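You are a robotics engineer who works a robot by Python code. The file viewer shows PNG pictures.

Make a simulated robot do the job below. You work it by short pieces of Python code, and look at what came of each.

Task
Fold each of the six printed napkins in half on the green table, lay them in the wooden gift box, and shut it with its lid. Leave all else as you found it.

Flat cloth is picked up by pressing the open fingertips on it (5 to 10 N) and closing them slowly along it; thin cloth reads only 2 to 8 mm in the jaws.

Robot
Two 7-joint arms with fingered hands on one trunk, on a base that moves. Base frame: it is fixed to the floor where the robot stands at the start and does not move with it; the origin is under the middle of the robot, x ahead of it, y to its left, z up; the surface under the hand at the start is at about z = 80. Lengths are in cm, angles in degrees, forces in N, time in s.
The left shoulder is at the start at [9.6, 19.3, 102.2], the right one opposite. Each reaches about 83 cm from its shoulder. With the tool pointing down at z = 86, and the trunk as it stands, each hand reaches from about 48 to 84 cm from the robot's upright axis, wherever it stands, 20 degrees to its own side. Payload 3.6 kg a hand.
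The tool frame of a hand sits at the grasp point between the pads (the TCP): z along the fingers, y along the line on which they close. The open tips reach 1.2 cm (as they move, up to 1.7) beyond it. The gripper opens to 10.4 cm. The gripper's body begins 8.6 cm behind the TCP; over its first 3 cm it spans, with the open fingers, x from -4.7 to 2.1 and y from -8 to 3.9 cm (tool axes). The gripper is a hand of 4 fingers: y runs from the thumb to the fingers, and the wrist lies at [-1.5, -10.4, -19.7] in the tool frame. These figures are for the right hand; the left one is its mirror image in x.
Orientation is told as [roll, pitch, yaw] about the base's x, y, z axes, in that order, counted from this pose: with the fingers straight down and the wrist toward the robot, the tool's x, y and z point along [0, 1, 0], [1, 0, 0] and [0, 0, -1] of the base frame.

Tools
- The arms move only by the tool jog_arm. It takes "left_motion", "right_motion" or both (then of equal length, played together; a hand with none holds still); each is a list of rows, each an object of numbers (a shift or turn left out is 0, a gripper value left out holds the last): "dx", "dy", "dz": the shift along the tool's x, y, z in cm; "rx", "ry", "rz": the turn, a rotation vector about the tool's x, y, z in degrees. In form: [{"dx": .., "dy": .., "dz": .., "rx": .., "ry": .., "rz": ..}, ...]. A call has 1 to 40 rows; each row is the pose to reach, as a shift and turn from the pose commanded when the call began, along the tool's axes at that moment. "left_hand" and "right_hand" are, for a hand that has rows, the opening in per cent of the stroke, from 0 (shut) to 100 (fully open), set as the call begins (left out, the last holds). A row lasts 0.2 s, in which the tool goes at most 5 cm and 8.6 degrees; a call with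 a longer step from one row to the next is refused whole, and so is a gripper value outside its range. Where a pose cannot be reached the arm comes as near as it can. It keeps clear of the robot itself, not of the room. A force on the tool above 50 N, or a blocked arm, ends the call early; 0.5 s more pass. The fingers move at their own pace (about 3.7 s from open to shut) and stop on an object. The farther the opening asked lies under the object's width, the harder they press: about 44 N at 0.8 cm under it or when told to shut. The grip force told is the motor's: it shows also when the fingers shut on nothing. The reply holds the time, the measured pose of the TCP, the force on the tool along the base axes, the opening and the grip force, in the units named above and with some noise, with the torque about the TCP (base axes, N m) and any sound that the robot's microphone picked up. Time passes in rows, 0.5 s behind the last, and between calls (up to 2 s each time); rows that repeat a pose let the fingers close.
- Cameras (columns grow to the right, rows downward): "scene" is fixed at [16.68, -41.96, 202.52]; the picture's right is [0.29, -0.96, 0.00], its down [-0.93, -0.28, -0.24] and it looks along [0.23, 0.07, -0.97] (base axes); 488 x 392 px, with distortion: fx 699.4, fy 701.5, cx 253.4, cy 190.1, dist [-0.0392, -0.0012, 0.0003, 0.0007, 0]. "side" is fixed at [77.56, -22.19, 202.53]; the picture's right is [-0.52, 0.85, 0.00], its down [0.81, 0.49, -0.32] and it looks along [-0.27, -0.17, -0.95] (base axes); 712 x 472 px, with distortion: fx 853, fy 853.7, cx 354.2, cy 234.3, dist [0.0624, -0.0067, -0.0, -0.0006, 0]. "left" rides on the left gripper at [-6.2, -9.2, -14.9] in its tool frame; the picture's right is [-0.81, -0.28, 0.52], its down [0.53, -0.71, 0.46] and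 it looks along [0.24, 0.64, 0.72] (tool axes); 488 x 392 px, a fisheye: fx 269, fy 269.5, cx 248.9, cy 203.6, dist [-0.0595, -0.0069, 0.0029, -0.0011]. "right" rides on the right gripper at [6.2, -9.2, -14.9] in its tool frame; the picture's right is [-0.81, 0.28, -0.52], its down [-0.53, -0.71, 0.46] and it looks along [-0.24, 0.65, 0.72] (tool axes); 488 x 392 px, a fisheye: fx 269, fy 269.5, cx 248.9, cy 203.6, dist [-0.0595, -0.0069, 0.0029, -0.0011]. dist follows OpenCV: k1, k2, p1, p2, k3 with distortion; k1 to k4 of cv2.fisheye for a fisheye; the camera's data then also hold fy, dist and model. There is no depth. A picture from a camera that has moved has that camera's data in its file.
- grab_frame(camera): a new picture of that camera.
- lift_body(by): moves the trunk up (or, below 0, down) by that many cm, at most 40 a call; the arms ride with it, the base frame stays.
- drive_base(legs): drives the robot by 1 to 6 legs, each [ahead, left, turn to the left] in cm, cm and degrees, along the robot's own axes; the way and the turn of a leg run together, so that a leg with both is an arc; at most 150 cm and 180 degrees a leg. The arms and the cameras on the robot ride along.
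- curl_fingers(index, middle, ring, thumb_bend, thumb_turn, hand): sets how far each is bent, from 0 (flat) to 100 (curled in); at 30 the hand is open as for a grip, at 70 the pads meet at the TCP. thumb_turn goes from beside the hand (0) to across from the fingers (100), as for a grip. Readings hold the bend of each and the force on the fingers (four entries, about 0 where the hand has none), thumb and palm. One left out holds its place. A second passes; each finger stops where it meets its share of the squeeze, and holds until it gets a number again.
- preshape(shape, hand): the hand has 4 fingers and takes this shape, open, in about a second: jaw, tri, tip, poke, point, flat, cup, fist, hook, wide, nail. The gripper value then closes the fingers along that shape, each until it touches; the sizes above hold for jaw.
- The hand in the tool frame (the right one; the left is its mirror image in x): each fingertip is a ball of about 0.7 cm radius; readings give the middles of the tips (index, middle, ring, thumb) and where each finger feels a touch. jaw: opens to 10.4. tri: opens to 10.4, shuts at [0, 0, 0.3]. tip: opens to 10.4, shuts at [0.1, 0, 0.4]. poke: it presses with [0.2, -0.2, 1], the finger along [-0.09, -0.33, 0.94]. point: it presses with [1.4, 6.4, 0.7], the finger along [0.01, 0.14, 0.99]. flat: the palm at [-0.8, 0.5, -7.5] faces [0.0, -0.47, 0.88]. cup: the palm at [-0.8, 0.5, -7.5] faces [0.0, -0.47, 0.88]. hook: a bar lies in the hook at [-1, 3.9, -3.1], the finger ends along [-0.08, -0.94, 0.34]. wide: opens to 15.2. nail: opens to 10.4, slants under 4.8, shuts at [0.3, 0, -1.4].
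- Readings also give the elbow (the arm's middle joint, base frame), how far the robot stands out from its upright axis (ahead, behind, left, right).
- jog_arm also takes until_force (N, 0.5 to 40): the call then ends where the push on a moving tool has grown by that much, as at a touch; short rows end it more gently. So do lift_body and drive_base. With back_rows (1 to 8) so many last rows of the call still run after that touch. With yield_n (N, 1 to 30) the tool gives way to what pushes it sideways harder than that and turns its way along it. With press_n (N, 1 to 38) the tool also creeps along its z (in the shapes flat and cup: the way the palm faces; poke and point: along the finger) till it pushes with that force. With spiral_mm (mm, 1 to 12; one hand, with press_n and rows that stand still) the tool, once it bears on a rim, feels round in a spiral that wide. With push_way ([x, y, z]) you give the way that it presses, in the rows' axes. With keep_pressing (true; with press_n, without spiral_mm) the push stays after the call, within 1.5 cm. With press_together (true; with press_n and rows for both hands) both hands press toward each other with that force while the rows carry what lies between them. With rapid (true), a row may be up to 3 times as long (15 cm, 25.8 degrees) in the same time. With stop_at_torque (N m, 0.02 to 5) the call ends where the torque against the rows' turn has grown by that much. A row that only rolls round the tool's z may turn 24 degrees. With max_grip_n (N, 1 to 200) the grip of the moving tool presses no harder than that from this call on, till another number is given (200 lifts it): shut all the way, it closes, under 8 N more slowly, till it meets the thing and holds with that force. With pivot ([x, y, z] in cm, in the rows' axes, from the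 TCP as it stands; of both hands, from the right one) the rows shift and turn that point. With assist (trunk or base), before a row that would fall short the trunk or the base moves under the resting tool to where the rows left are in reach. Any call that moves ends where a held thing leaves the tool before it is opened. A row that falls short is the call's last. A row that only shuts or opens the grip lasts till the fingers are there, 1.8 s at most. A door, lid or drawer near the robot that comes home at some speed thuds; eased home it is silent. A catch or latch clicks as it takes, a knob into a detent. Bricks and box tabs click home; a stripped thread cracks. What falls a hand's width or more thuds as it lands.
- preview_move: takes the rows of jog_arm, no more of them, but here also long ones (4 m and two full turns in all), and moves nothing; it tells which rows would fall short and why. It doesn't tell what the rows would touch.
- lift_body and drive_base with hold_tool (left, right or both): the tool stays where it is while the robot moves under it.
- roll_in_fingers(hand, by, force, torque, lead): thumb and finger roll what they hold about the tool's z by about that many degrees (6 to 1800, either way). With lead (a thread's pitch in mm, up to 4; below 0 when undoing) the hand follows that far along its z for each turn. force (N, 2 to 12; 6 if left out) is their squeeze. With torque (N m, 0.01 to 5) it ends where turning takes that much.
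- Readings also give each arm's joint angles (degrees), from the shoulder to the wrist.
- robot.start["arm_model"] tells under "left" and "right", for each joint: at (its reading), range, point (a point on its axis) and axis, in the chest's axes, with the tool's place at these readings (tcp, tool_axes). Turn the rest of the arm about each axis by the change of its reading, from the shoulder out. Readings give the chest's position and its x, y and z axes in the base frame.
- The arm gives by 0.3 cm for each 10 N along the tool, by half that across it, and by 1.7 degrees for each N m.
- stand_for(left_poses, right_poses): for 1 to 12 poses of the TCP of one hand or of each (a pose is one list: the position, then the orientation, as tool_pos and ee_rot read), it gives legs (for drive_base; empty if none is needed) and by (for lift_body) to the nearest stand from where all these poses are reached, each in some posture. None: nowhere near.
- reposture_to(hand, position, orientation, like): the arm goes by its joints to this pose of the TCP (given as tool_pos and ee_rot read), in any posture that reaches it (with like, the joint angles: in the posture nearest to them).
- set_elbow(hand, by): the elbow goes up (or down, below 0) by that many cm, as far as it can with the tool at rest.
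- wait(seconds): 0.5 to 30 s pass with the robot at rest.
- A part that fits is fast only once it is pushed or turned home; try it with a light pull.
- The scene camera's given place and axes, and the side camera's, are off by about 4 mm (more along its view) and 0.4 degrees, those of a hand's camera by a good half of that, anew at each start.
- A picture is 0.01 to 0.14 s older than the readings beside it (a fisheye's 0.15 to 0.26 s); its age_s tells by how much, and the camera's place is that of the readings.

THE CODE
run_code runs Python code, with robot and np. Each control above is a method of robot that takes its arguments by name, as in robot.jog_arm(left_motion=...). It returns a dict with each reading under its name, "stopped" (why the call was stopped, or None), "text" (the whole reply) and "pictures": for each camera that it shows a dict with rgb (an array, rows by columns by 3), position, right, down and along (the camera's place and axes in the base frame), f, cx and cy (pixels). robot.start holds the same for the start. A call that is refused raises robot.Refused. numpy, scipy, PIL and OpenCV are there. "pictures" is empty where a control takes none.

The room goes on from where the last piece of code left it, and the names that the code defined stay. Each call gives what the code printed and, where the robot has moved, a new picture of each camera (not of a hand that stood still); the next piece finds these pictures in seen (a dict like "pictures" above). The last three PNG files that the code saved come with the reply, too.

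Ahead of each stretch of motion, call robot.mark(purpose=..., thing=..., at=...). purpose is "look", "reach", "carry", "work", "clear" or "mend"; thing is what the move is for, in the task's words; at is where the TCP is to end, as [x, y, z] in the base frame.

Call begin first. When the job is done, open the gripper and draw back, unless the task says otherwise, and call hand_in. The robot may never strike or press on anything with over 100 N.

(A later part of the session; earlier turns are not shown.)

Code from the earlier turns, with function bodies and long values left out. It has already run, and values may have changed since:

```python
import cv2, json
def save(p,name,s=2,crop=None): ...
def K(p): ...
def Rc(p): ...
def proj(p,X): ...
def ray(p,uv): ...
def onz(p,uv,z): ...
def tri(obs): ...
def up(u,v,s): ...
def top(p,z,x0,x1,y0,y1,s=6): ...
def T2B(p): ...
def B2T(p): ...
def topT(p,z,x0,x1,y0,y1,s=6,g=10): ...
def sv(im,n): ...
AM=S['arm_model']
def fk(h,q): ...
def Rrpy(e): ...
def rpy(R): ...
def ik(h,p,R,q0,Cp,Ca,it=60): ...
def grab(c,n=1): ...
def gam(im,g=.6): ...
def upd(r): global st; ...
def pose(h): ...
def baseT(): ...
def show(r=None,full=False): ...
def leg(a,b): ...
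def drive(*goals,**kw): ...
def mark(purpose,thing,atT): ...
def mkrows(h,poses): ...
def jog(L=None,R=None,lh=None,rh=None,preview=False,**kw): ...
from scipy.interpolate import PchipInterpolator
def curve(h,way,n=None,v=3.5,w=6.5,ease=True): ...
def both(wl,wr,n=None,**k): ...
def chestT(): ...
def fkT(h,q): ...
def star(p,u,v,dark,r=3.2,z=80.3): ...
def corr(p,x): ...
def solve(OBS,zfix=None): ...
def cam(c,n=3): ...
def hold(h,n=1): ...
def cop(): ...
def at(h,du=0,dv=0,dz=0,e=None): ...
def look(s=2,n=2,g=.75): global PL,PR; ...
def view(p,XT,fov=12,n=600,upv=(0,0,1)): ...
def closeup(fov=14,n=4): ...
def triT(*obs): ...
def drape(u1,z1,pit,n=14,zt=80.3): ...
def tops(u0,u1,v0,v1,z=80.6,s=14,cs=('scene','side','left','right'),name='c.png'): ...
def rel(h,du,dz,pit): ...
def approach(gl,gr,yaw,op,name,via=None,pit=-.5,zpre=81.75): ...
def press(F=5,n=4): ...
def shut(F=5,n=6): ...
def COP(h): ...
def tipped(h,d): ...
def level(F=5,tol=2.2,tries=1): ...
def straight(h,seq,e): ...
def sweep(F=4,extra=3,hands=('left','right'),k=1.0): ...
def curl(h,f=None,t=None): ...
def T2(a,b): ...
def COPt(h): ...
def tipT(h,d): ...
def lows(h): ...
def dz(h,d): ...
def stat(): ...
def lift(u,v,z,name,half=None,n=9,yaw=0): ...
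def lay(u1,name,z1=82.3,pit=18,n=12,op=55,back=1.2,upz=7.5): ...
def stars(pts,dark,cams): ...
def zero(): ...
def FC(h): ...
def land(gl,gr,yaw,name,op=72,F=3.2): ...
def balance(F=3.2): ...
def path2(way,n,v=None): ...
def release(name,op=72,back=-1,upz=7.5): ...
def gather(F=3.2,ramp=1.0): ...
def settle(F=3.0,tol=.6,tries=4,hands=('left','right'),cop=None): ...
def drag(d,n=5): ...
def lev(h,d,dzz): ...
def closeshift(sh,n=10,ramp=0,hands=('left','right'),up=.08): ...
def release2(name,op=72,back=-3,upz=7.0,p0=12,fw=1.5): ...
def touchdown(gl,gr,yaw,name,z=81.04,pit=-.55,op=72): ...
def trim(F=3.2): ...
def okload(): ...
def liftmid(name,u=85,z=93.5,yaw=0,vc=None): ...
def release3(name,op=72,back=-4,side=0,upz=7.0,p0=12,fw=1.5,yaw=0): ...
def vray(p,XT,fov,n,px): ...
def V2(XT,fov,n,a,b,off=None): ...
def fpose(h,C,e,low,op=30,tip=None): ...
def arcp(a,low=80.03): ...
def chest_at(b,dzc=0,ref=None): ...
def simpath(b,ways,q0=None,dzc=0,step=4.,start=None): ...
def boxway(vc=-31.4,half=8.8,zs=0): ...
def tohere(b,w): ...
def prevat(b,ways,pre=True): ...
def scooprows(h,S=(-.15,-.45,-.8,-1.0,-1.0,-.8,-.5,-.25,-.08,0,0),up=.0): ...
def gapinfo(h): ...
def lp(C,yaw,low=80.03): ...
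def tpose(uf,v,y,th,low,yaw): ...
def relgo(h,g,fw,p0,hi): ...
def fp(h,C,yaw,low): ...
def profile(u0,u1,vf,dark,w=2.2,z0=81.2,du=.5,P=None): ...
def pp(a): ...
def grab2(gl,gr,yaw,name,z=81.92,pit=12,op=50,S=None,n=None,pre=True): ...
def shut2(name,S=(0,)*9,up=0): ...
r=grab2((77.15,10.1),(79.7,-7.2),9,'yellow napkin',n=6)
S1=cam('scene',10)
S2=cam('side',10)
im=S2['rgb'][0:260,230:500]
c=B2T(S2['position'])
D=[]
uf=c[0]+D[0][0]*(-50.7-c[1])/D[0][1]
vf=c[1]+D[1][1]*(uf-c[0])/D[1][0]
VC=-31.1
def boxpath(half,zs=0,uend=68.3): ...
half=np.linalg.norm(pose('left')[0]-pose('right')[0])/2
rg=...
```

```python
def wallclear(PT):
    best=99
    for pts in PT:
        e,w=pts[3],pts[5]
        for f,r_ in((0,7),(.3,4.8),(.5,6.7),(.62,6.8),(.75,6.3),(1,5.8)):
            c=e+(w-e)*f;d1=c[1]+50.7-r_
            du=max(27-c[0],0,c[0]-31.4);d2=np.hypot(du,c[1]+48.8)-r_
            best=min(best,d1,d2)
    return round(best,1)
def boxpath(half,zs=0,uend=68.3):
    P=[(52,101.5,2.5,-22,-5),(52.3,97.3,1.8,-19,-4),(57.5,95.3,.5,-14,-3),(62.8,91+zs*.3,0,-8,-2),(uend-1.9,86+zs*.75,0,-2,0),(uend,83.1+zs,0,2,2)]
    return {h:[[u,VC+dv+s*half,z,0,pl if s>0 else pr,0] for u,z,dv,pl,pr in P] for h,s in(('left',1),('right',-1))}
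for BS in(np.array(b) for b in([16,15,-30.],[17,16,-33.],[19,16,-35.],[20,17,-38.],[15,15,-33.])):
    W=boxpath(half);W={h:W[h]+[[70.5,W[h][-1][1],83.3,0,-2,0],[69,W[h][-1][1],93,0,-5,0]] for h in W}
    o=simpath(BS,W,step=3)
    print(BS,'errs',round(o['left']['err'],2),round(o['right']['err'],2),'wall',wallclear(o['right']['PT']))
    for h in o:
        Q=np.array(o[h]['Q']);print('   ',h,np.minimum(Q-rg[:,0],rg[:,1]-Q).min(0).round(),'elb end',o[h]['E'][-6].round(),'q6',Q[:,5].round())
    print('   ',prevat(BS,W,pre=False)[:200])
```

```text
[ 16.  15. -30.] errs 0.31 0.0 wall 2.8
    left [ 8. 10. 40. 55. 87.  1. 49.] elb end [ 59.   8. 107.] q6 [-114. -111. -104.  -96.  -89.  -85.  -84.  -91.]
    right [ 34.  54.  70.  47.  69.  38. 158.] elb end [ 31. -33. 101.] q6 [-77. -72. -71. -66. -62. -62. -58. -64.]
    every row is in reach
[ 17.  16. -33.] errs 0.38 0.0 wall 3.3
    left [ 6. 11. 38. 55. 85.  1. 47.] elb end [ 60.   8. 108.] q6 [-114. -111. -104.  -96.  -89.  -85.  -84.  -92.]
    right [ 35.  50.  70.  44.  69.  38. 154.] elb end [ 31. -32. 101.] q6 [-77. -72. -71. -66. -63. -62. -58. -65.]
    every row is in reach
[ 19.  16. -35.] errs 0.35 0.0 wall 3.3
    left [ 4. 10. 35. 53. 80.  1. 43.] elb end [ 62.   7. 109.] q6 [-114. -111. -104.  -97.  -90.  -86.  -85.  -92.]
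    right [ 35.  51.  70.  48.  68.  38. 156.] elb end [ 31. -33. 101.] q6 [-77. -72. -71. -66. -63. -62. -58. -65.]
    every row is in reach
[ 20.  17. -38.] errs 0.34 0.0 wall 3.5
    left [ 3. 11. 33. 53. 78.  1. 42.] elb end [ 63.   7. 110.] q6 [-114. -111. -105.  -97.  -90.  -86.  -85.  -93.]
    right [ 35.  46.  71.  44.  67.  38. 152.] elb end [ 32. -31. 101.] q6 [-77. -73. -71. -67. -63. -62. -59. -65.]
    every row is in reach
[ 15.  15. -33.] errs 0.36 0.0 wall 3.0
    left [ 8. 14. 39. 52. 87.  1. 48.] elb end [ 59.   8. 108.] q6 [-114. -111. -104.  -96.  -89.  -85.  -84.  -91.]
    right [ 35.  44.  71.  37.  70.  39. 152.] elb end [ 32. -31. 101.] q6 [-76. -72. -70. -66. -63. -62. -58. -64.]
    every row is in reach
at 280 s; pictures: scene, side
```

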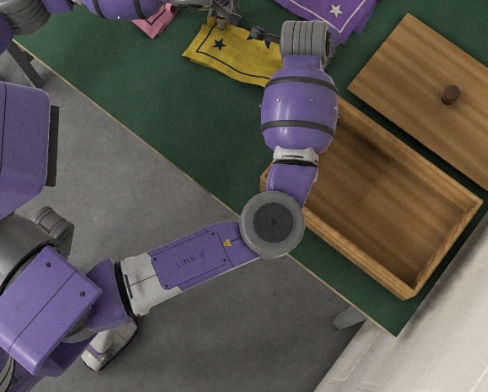

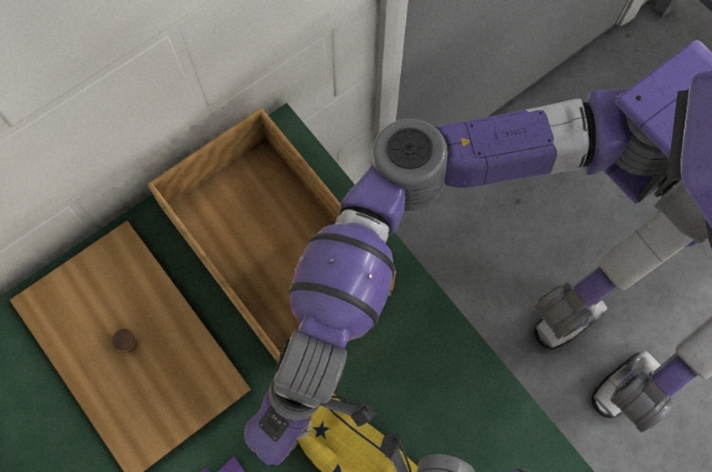

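```python
BS=np.array([15,15,-30.])
def pairnow():
    (pl,Rl),(pr,Rr)=pose('left'),pose('right');d=pl-pr
    return np.r_[(pl+pr)/2,np.degrees(np.arctan2(-d[0],d[1])),rpy(Rl)[1],rpy(Rr)[1],np.linalg.norm(d)/2]
def pairrows(way,v=3.4,w=5.5,n=None,ease=.35):
    """way: [uc,vc,z,yaw,pitchL,pitchR,(half)] in T; rows for both hands from the present pair pose"""
    x0=pairnow();W=np.array([x0]+[np.r_[x,x0[6]][:7] for x in way])
    D=np.diff(W,axis=0)
    d=np.maximum((np.linalg.norm(D[:,:3],axis=1)+np.abs(D[:,3])*.08)/v,np.hypot(D[:,3],np.abs(D[:,4:6]).max(1))/w)+1e-3
    s=np.r_[0,np.cumsum(d)];f=PchipInterpolator(s,W);n=n or int(np.ceil(s[-1]*1.15))+1
    t=np.arange(1,n+1)/n;t=t-ease*np.sin(2*np.pi*t)/(2*np.pi);X=f(t*s[-1])
    def hp(x,sg):
        a=np.radians(x[3]);return x[:3]+sg*x[6]*np.array([-np.sin(a),np.cos(a),0]),np.array([0,x[4] if sg>0 else x[5],x[3]])
    M=[]
    for h,sg in(('left',1),('right',-1)):
        p,R=pose(h);p0,e0=hp(x0,sg);dp,de=p-p0,rpy(R)-e0
        M.append([(hp(x,sg)[0]+dp*max(0,1-2.5*k),Rrpy(hp(x,sg)[1]+de*max(0,1-2.5*k))) for x,k in zip(X,t)])
    return M
P0=[52,VC+2.5,102,0,-25,-6]
def carrypose():
    w=tohere(BS,[P0[0],P0[1],P0[2],0,0,0]);return [w[0],w[1],w[2],w[5],P0[4],P0[5]]
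def liftcarry(name,mid=.3,half=None):
    x=pairnow();g=np.array(carrypose());H=[] if half is None else [half]
    m=x[:6]+(g-x[:6])*mid;m[2]=98
    L,R=pairrows([[x[0],x[1],x[2]+2.5,*x[3:6]],[*m,*H],[*g,*H]],v=3.2)
    t=jog(L,R,preview=True)['text']
    if not t.startswith('every'): print(t[:400]);return None
    mark('carry',name,[68.3,VC,83.1])
    r=jog(L,R);print(r['stopped'],len(L),gapinfo('left'),gapinfo('right'));return r
print(np.round(carrypose(),1))
r=liftcarry('yellow napkin',.22);show();look(n=3)
```

```text
[ 65.3  -7.3 102.   30.  -25.   -6. ]
None 15 ([1.38, 1.3], -0.72, 0.0, 10.3) ([1.42, 1.62], -1.04, 0.0, 10.1)
t 283.5 stopped: None base [11.5 11.9  0. ] chest [ 19.6  11.8 103.4] out [63.0, 29.0, 26.0, 53.0]
  left [ 60.99   0.3  101.97] [  0.3 -25.1  29.7] F [ 0.5 -0.2 -0.9] open 0.0 grip 10.3 elb [ 46.  21. 119.] q [ 162  -12  -96   89   74 -115  119]
  right [ 69.77 -14.91 101.92] [ 0.  -5.9 30.1] F [ 0.3  0.1 -0.4] open 0.0 grip 10.1 elb [ 37. -34. 106.] q [136  62 -68  94  94 -77   3]
at 284 s; pictures: scene, right, left, side, a.png
```

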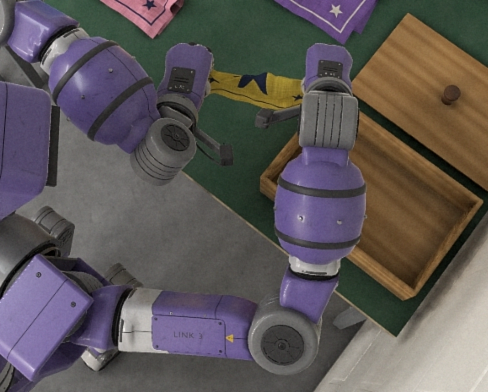

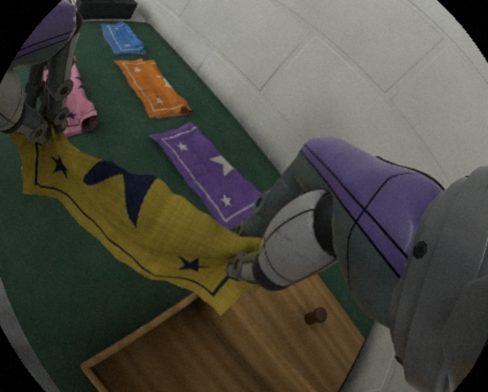

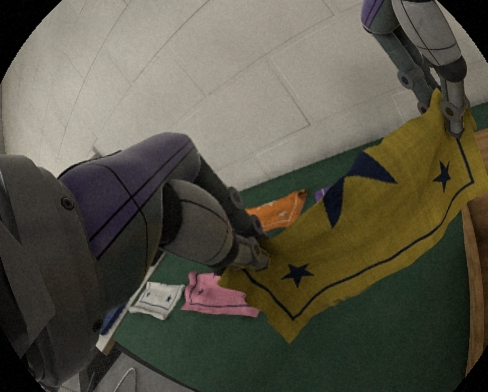

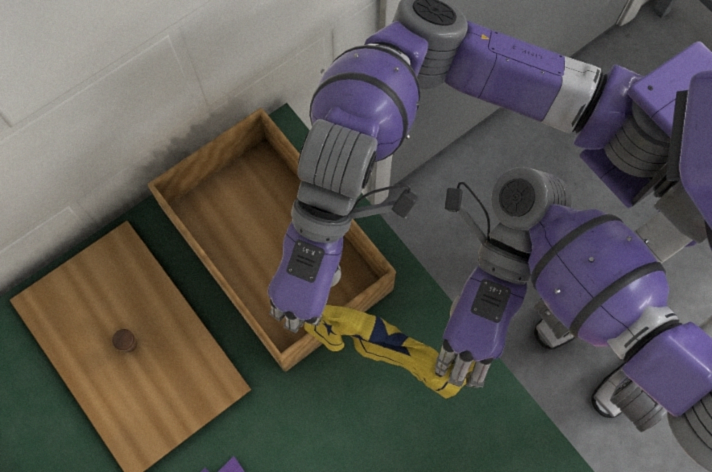

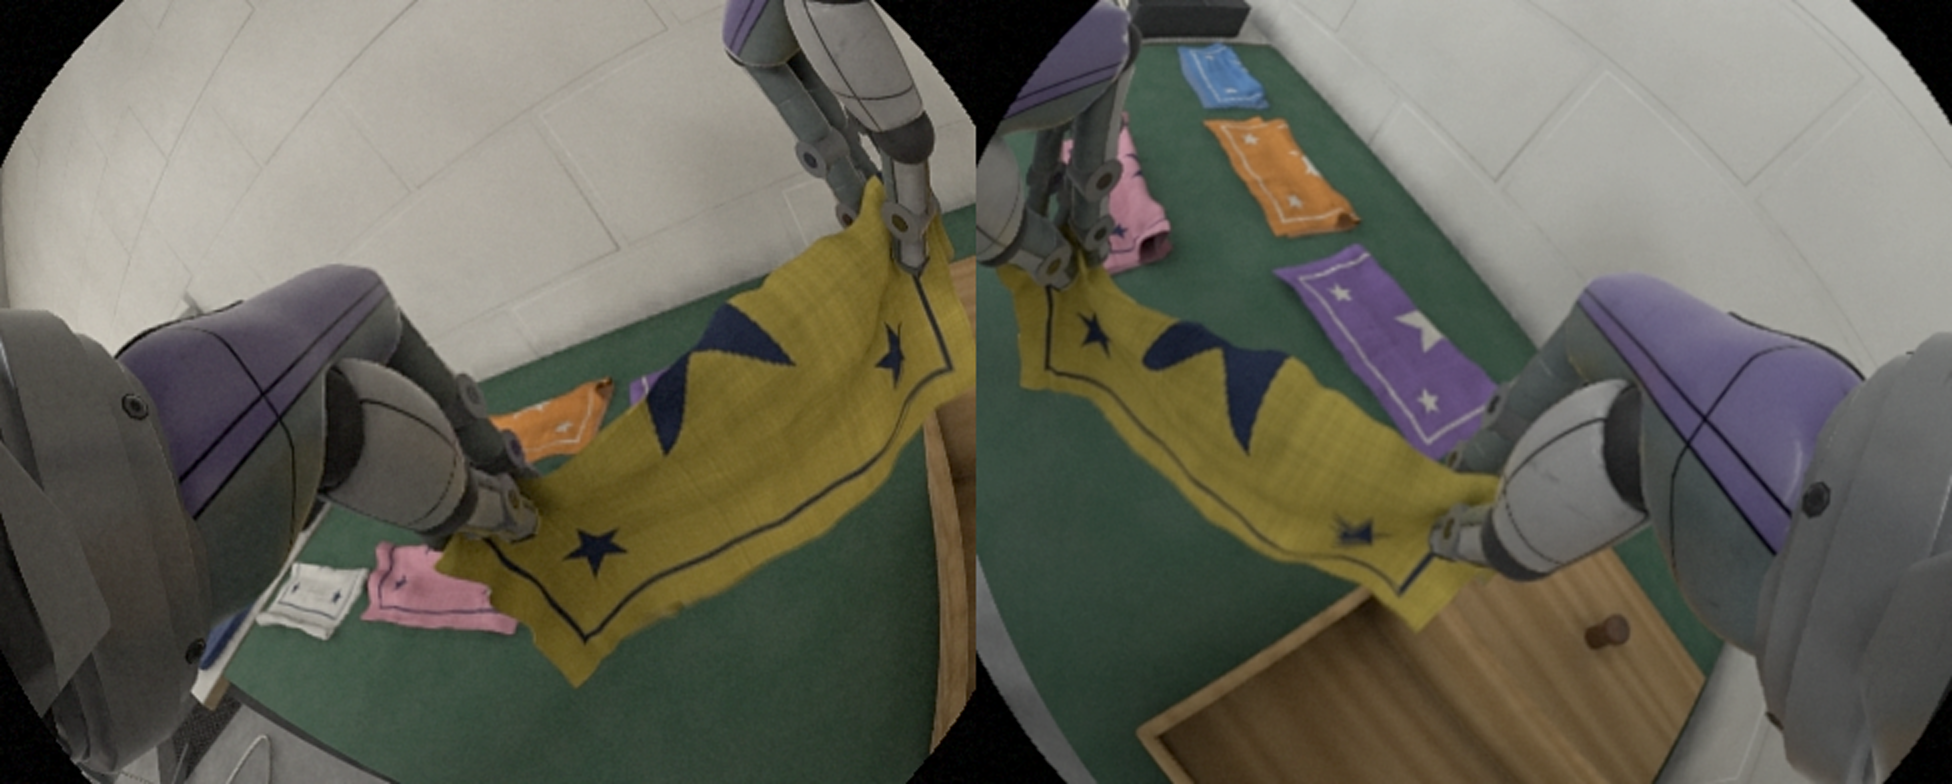

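```python
r=drive(BS);print(r['stopped']);show();look(n=4)
sv(gam(np.hstack([topT(p,89.4,46,82,-54,-10,20,5) for p in(PL,PR)]),.75),'c.png')
```

```text
None
t 286.6 stopped: None base [ 15.3  15.2 -30. ] chest [ 22.   11.  103.4] out [63.0, 29.0, 26.0, 53.0]
  left [ 52.32 -19.58 101.98] [  0.2 -25.1  -0. ] F [-0.2 -0.2 -0.4] open 0.0 grip 9.8 elb [ 50.   6. 119.] q [ 162  -12  -96   89   74 -115  119]
  right [ 52.39 -37.13 101.93] [ 0.  -5.9  0.2] F [ 0.   0.2 -0.1] open 0.0 grip 10.0 elb [ 15. -38. 106.] q [136  62 -68  94  94 -77   4]
at 287 s; pictures: scene, right, left, side, a.png, c.png
```

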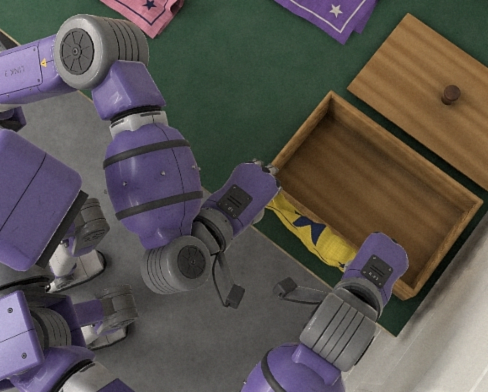

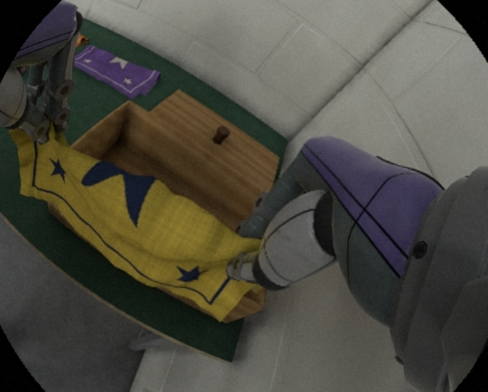

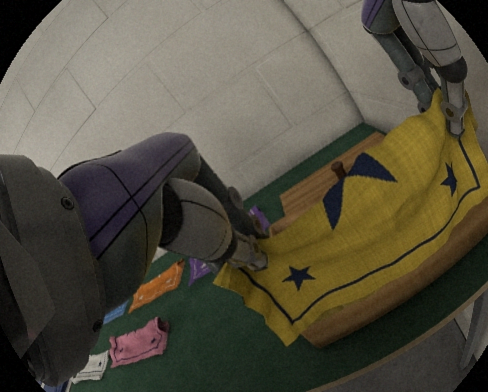

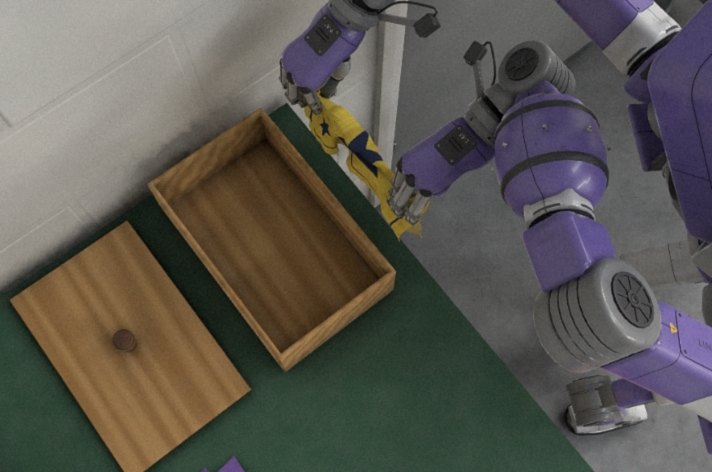

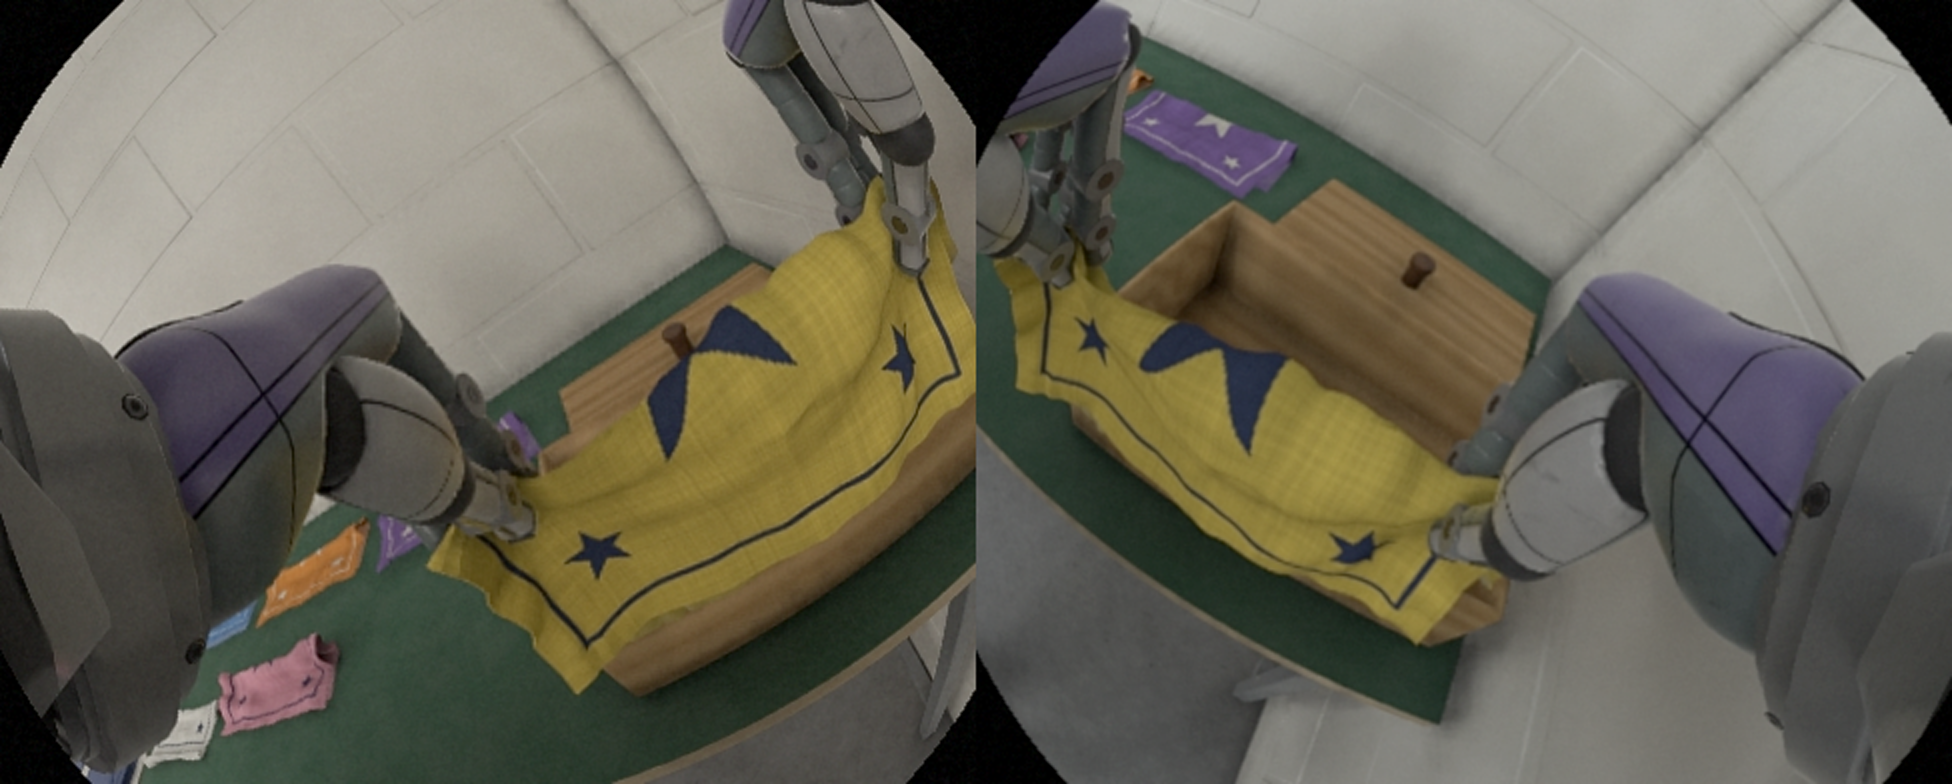

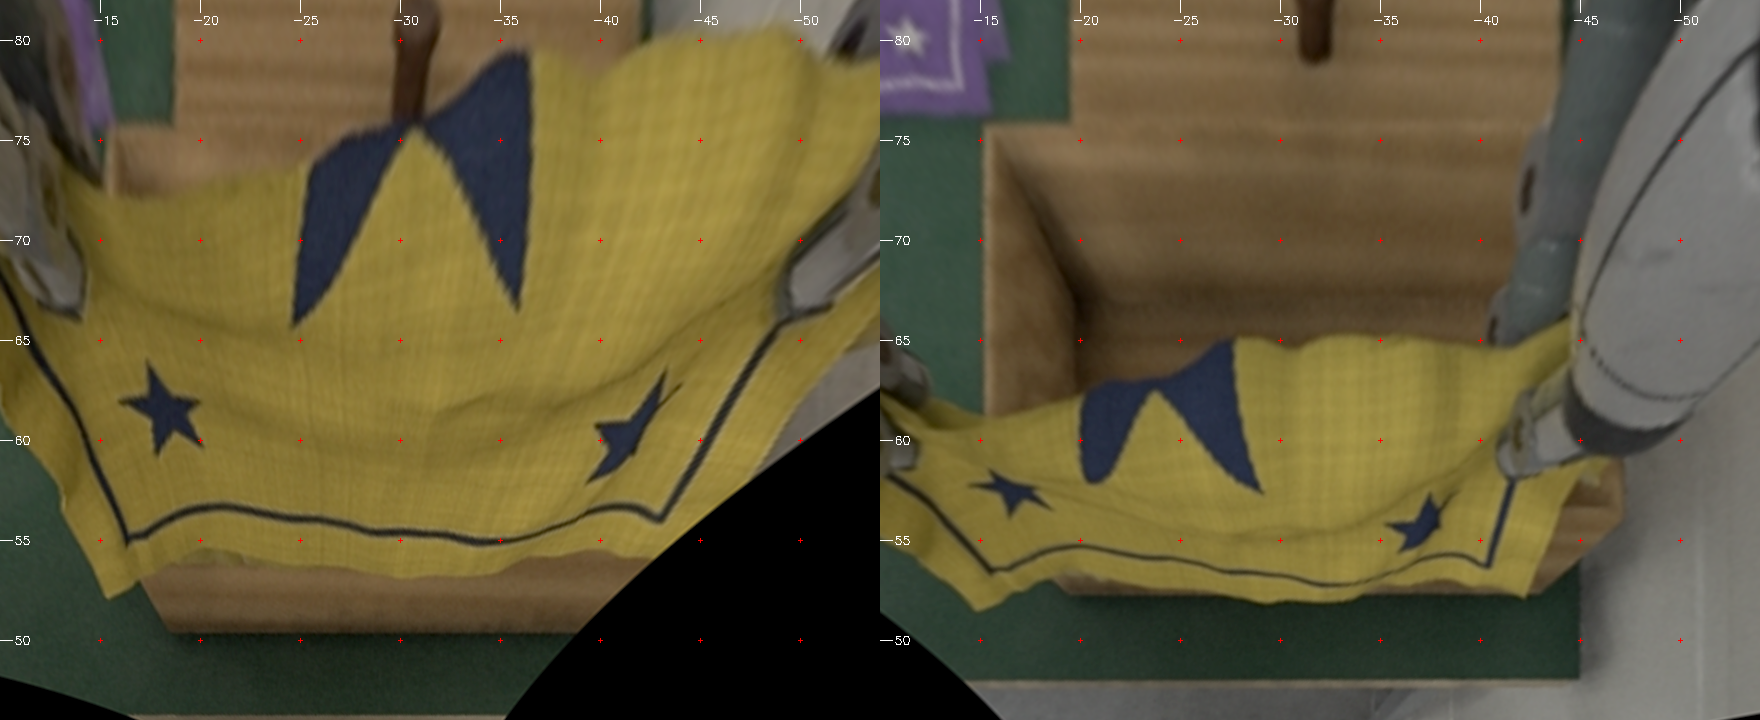

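```python
VC=-31.2
def laybox(name,zs=0,uend=67.8,zlow=95.3):
    L,R=pairrows([[52.6,VC+1.6,zlow+1.2,0,-20,-4],[56.5,VC+.5,zlow-1.2,0,-15,-3],[61.8,VC,90.6+zs*.3,0,-8,-2],[uend-2.1,VC,86+zs*.75,0,-1,1],[uend,VC,83.1+zs,0,4,4]],v=2.3,ease=.5)
    t=jog(L,R,preview=True)['text']
    if not t.startswith('every'): print(t[:400]);return None
    o=simpath(baseT(),{'right':[np.r_[p,rpy(Q)] for p,Q in R]});wc=wallclear(o['right']['PT']);print('wall',wc)
    if wc<1.5: return None
    mark('carry',name,[uend,VC,83.1+zs])
    r=jog(L,R);print(r['stopped'],len(L),gapinfo('left'),gapinfo('right'));return r
def boxlook(z=81.5):
    look(n=4);sv(gam(np.hstack([topT(p,z,52,80,-50,-12,22,5) for p in(PL,PR)]),.7),'c.png')
r=laybox('yellow napkin');show();boxlook()
```

```text
wall 2.7
None 15 ([1.27, 1.25], -0.59, 0.0, 9.8) ([1.42, 1.62], -1.04, 0.0, 10.0)
t 291.6 stopped: None base [ 15.3  15.2 -30. ] chest [ 22.1  11.  103.4] out [79.0, 29.0, 26.0, 40.0]
  left [ 67.78 -22.38  83.07] [-0.   3.9 -0.1] F [ 0.3 -0.1 -0.2] open 0.0 grip 9.8 elb [ 58.   8. 104.] q [130  -2 -94  63  62 -91  95]
  right [ 67.78 -39.94  83.1 ] [-0.3  4.   0.1] F [0.2 0.7 0.1] open 0.0 grip 10.0 elb [ 31. -32. 101.] q [123  31 -76  50  87 -64 -14]
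at 292 s; pictures: scene, right, left, side, a.png, c.png
```

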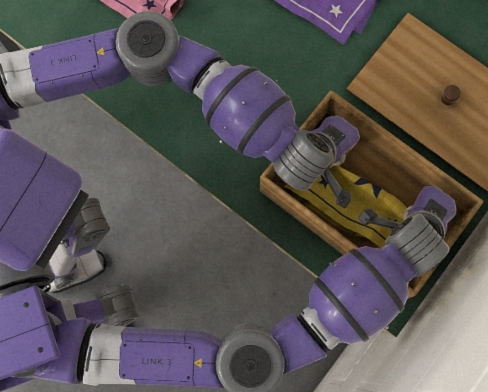

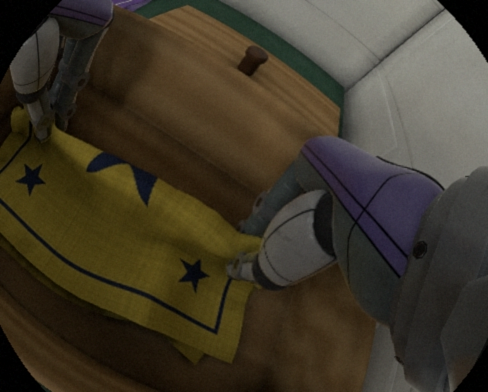

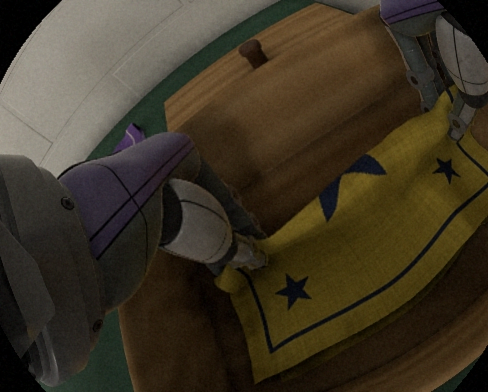

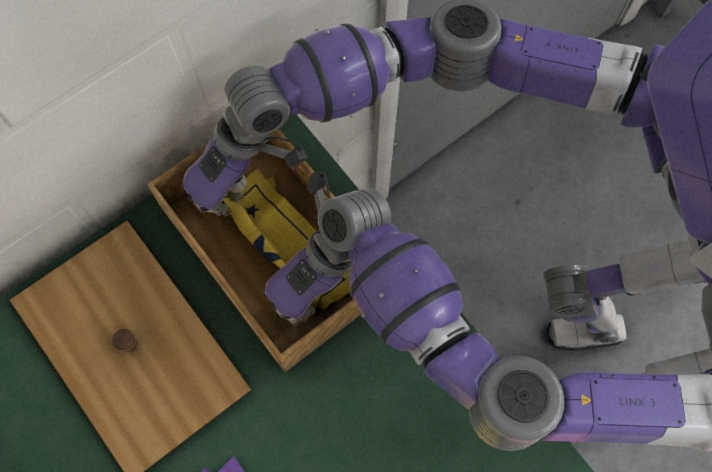

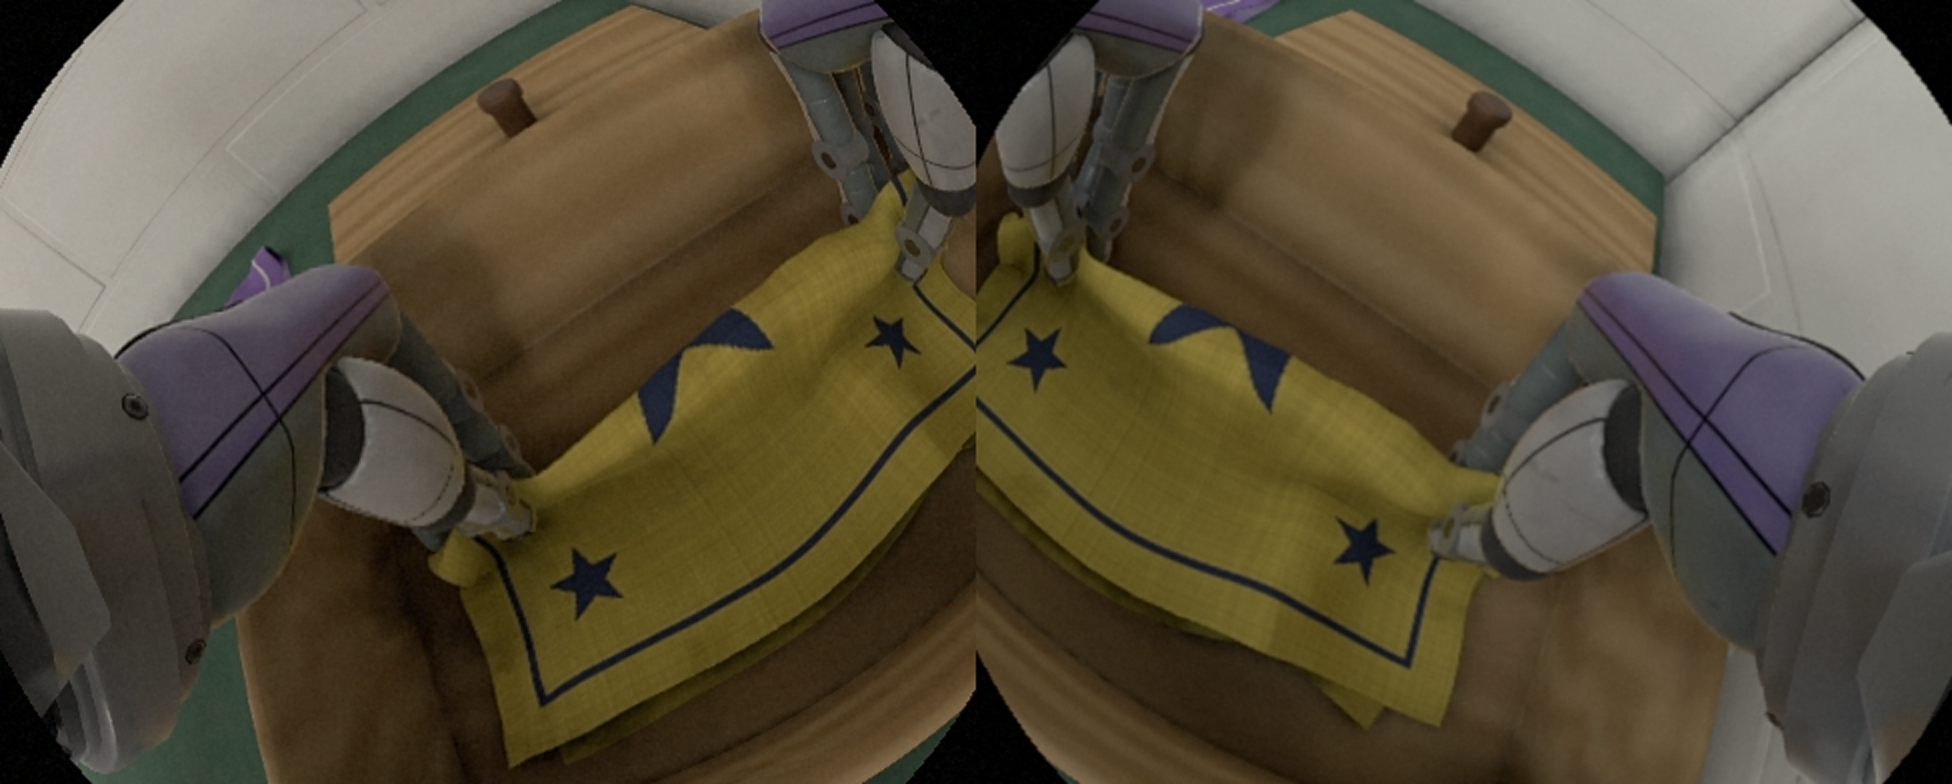

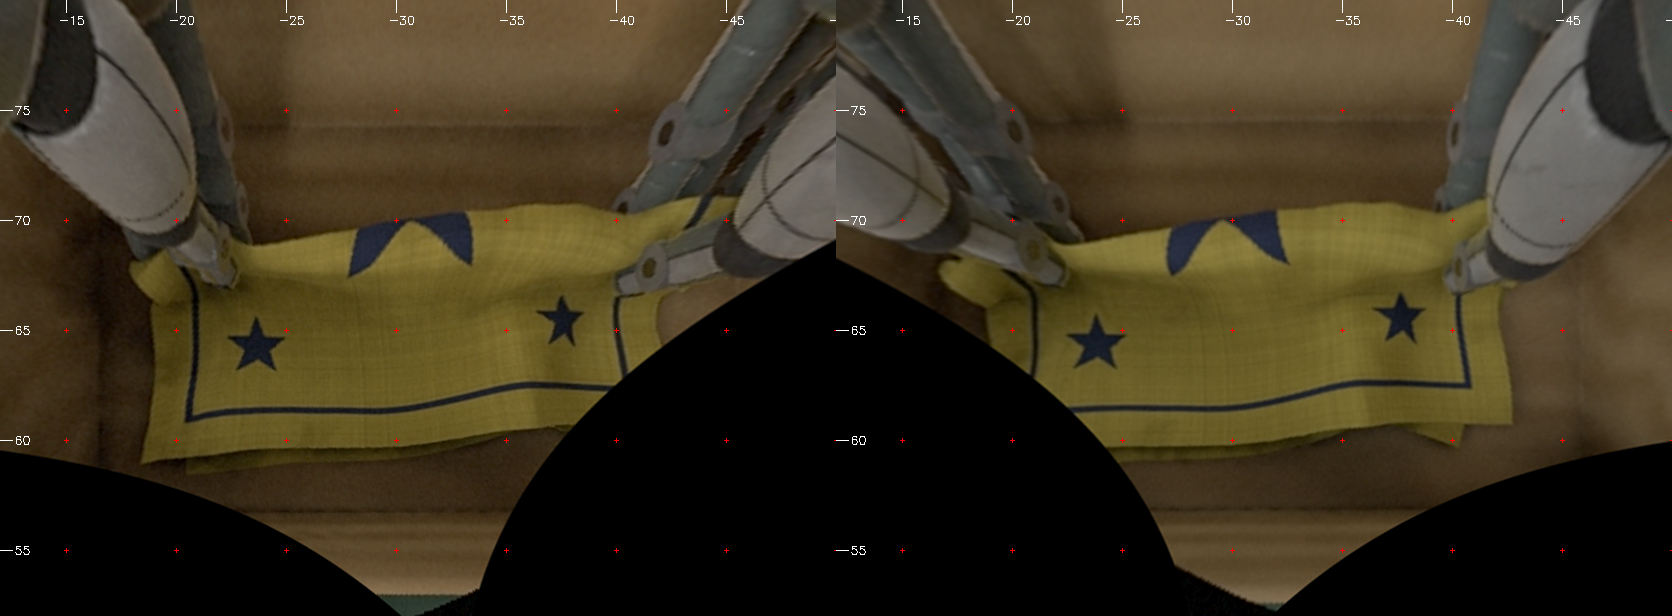

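```python
def exitbox(name,goal,stand,fw=1.8,op=35,zc=93.5,half=8.8):
    """goal: [uc,vc,z,yaw,pitch] of the pair at the next stand"""
    x=pairnow();w=tohere(np.array(stand,float),[goal[0],goal[1],goal[2],0,0,goal[3]])
    mark('clear',name,[x[0]+.6,x[1],zc])
    def hp(h,du,dz_,pi): 
        p,R=pose(h);return (p+[du,0,dz_],Rrpy([0,pi,0]))
    seq=[(.08,0,3.5),(.3,0,1.5),(.6,.05,-1),(.85,.2,-3.5),(1,.8,-5)]
    L=[hp('left',a*fw,b,c) for a,b,c in seq];R=[hp('right',a*fw,b,c) for a,b,c in seq]
    W=np.array([[x[0]+fw,x[1],x[2]+.8,0,-5,x[6]],[x[0]+fw-.3,x[1],(x[2]+zc)/2,0,-5,x[6]],[x[0]+fw-.5,x[1]+.6,zc-1.3,w[5]*.08,-4,x[6]],[w[0],w[1],w[2],w[5],goal[4],half]])
    D=np.diff(W,axis=0);d=np.maximum((np.linalg.norm(D[:,:3],axis=1)+np.abs(D[:,3])*.08)/3,np.hypot(D[:,3],D[:,4])/5.5)
    s=np.r_[0,np.cumsum(d)];f=PchipInterpolator(s,W);n=int(np.ceil(s[-1]*1.15))+1;t=np.arange(1,n+1)/n;t=t+.25*np.sin(np.pi*t)/np.pi*(2*t-.6)
    for y in f(np.clip(t,0,1)*s[-1]):
        a=np.radians(y[3]);e=y[5]*np.array([-np.sin(a),np.cos(a),0]);Q=Rrpy([0,y[4],y[3]])
        L.append((y[:3]+e,Q));R.append((y[:3]-e,Q))
    tx=jog(L,R,preview=True)['text']
    if not tx.startswith('every'): print(tx[:400]);return None
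    o=simpath(baseT(),{'right':[np.r_[p,rpy(Q)] for p,Q in R]});print('wall',wallclear(o['right']['PT']))
    r=jog(L,R,lh=op,rh=op,max_grip_n=10);print(r['stopped'],len(L));return r
r=exitbox('yellow napkin',[98,2.3,93.5,8,0],[28.3,7.5,0]);show();boxlook()
```

```text
wall 3.5
None 14
t 295.5 stopped: None base [ 15.3  15.2 -30. ] chest [ 22.1  11.  103.5] out [77.0, 29.0, 32.0, 40.0]
  left [ 76.39 -15.99  93.48] [ -0.1   0.1 -21.8] F [-0.4  0.  -0.2] open 3.65 grip 0.1 elb [ 62.  17. 109.] q [138  17 -88  72  66 -82  64]
  right [ 69.78 -32.32  93.53] [  0.2   0.  -22.2] F [0.1 0.1 0.1] open 3.54 grip 0.0 elb [ 31. -32. 106.] q [134  30 -82  70  72 -72  33]
at 296 s; pictures: scene, right, left, side, a.png, c.png
```

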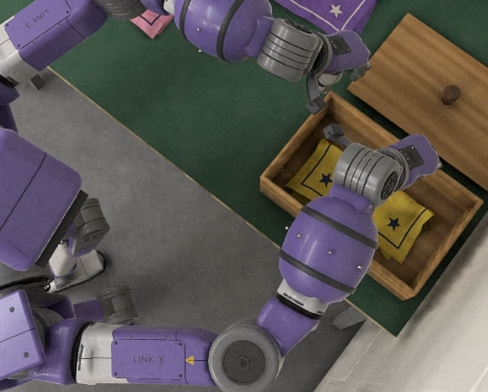

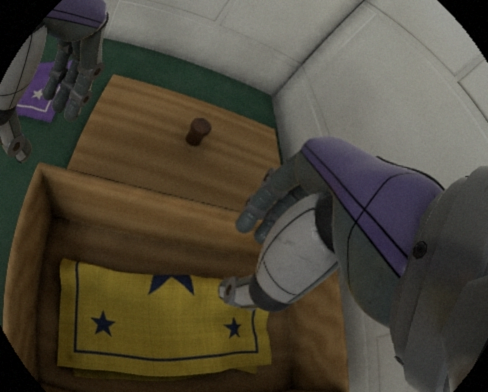

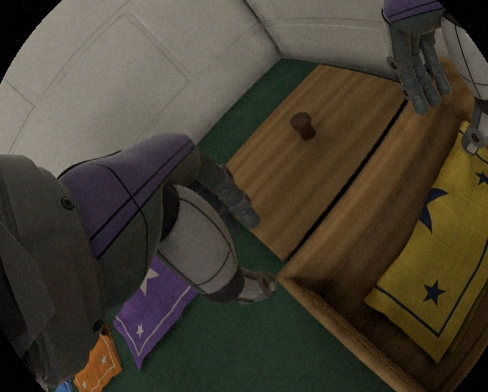

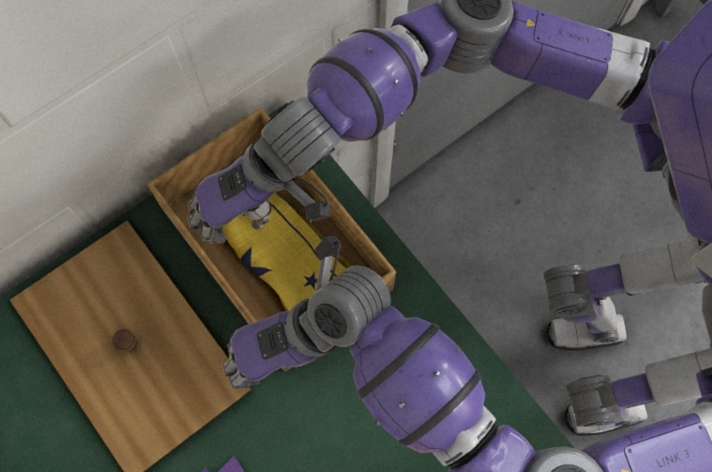

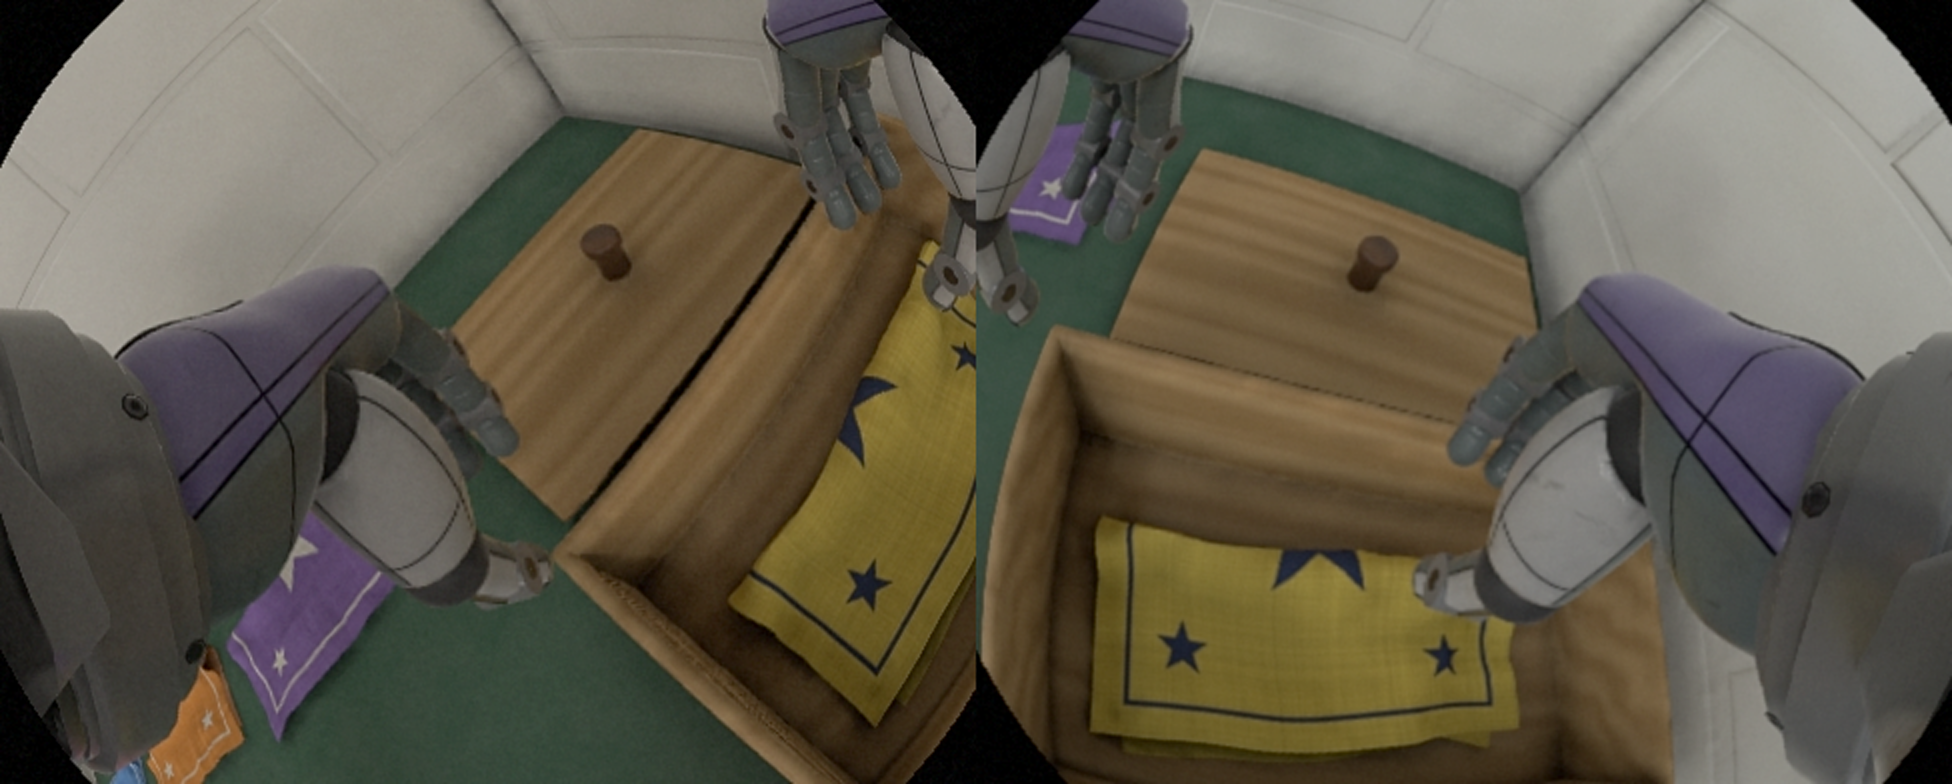

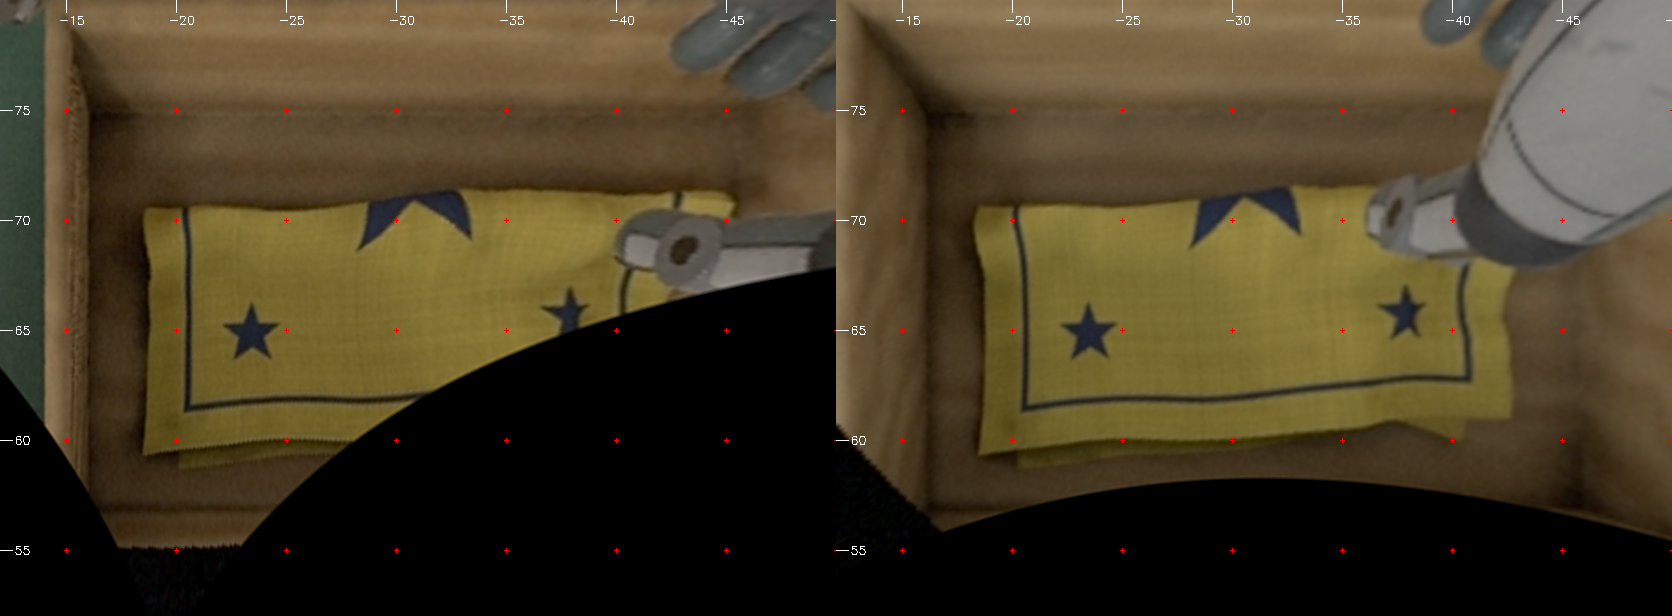

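```python
names=['grab2','shut2','scooprows','liftcarry','laybox','boxlook','exitbox','drive','pairrows','pairnow','path2']
print(baseT(),pairnow())
```

```text
[ 15.3218275   15.16832562 -30.        ] [ 73.08490777 -24.15293939  93.505      -22.04566344   0.1
   0.           8.81217624]
at 296 s; pictures: none, as the robot has not moved
```

```python
mark('reach','purple napkin',[96,2.5,93.5])
r=drive([28.3,7.5,0]);print(r['stopped'],baseT(),pairnow())
look(n=4)
sv(gam(np.hstack([topT(p,81.2,80,108,-16,20,20,5) for p in(PL,PR)]),.7),'c.png')
```

```text
None [28.34263729  7.36636353 -0.9       ] [98.06461931  1.2941751  93.455       7.35093767  0.1         0.1
  8.79333128]
at 298 s; pictures: scene, right, left, side, a.png, c.png
```

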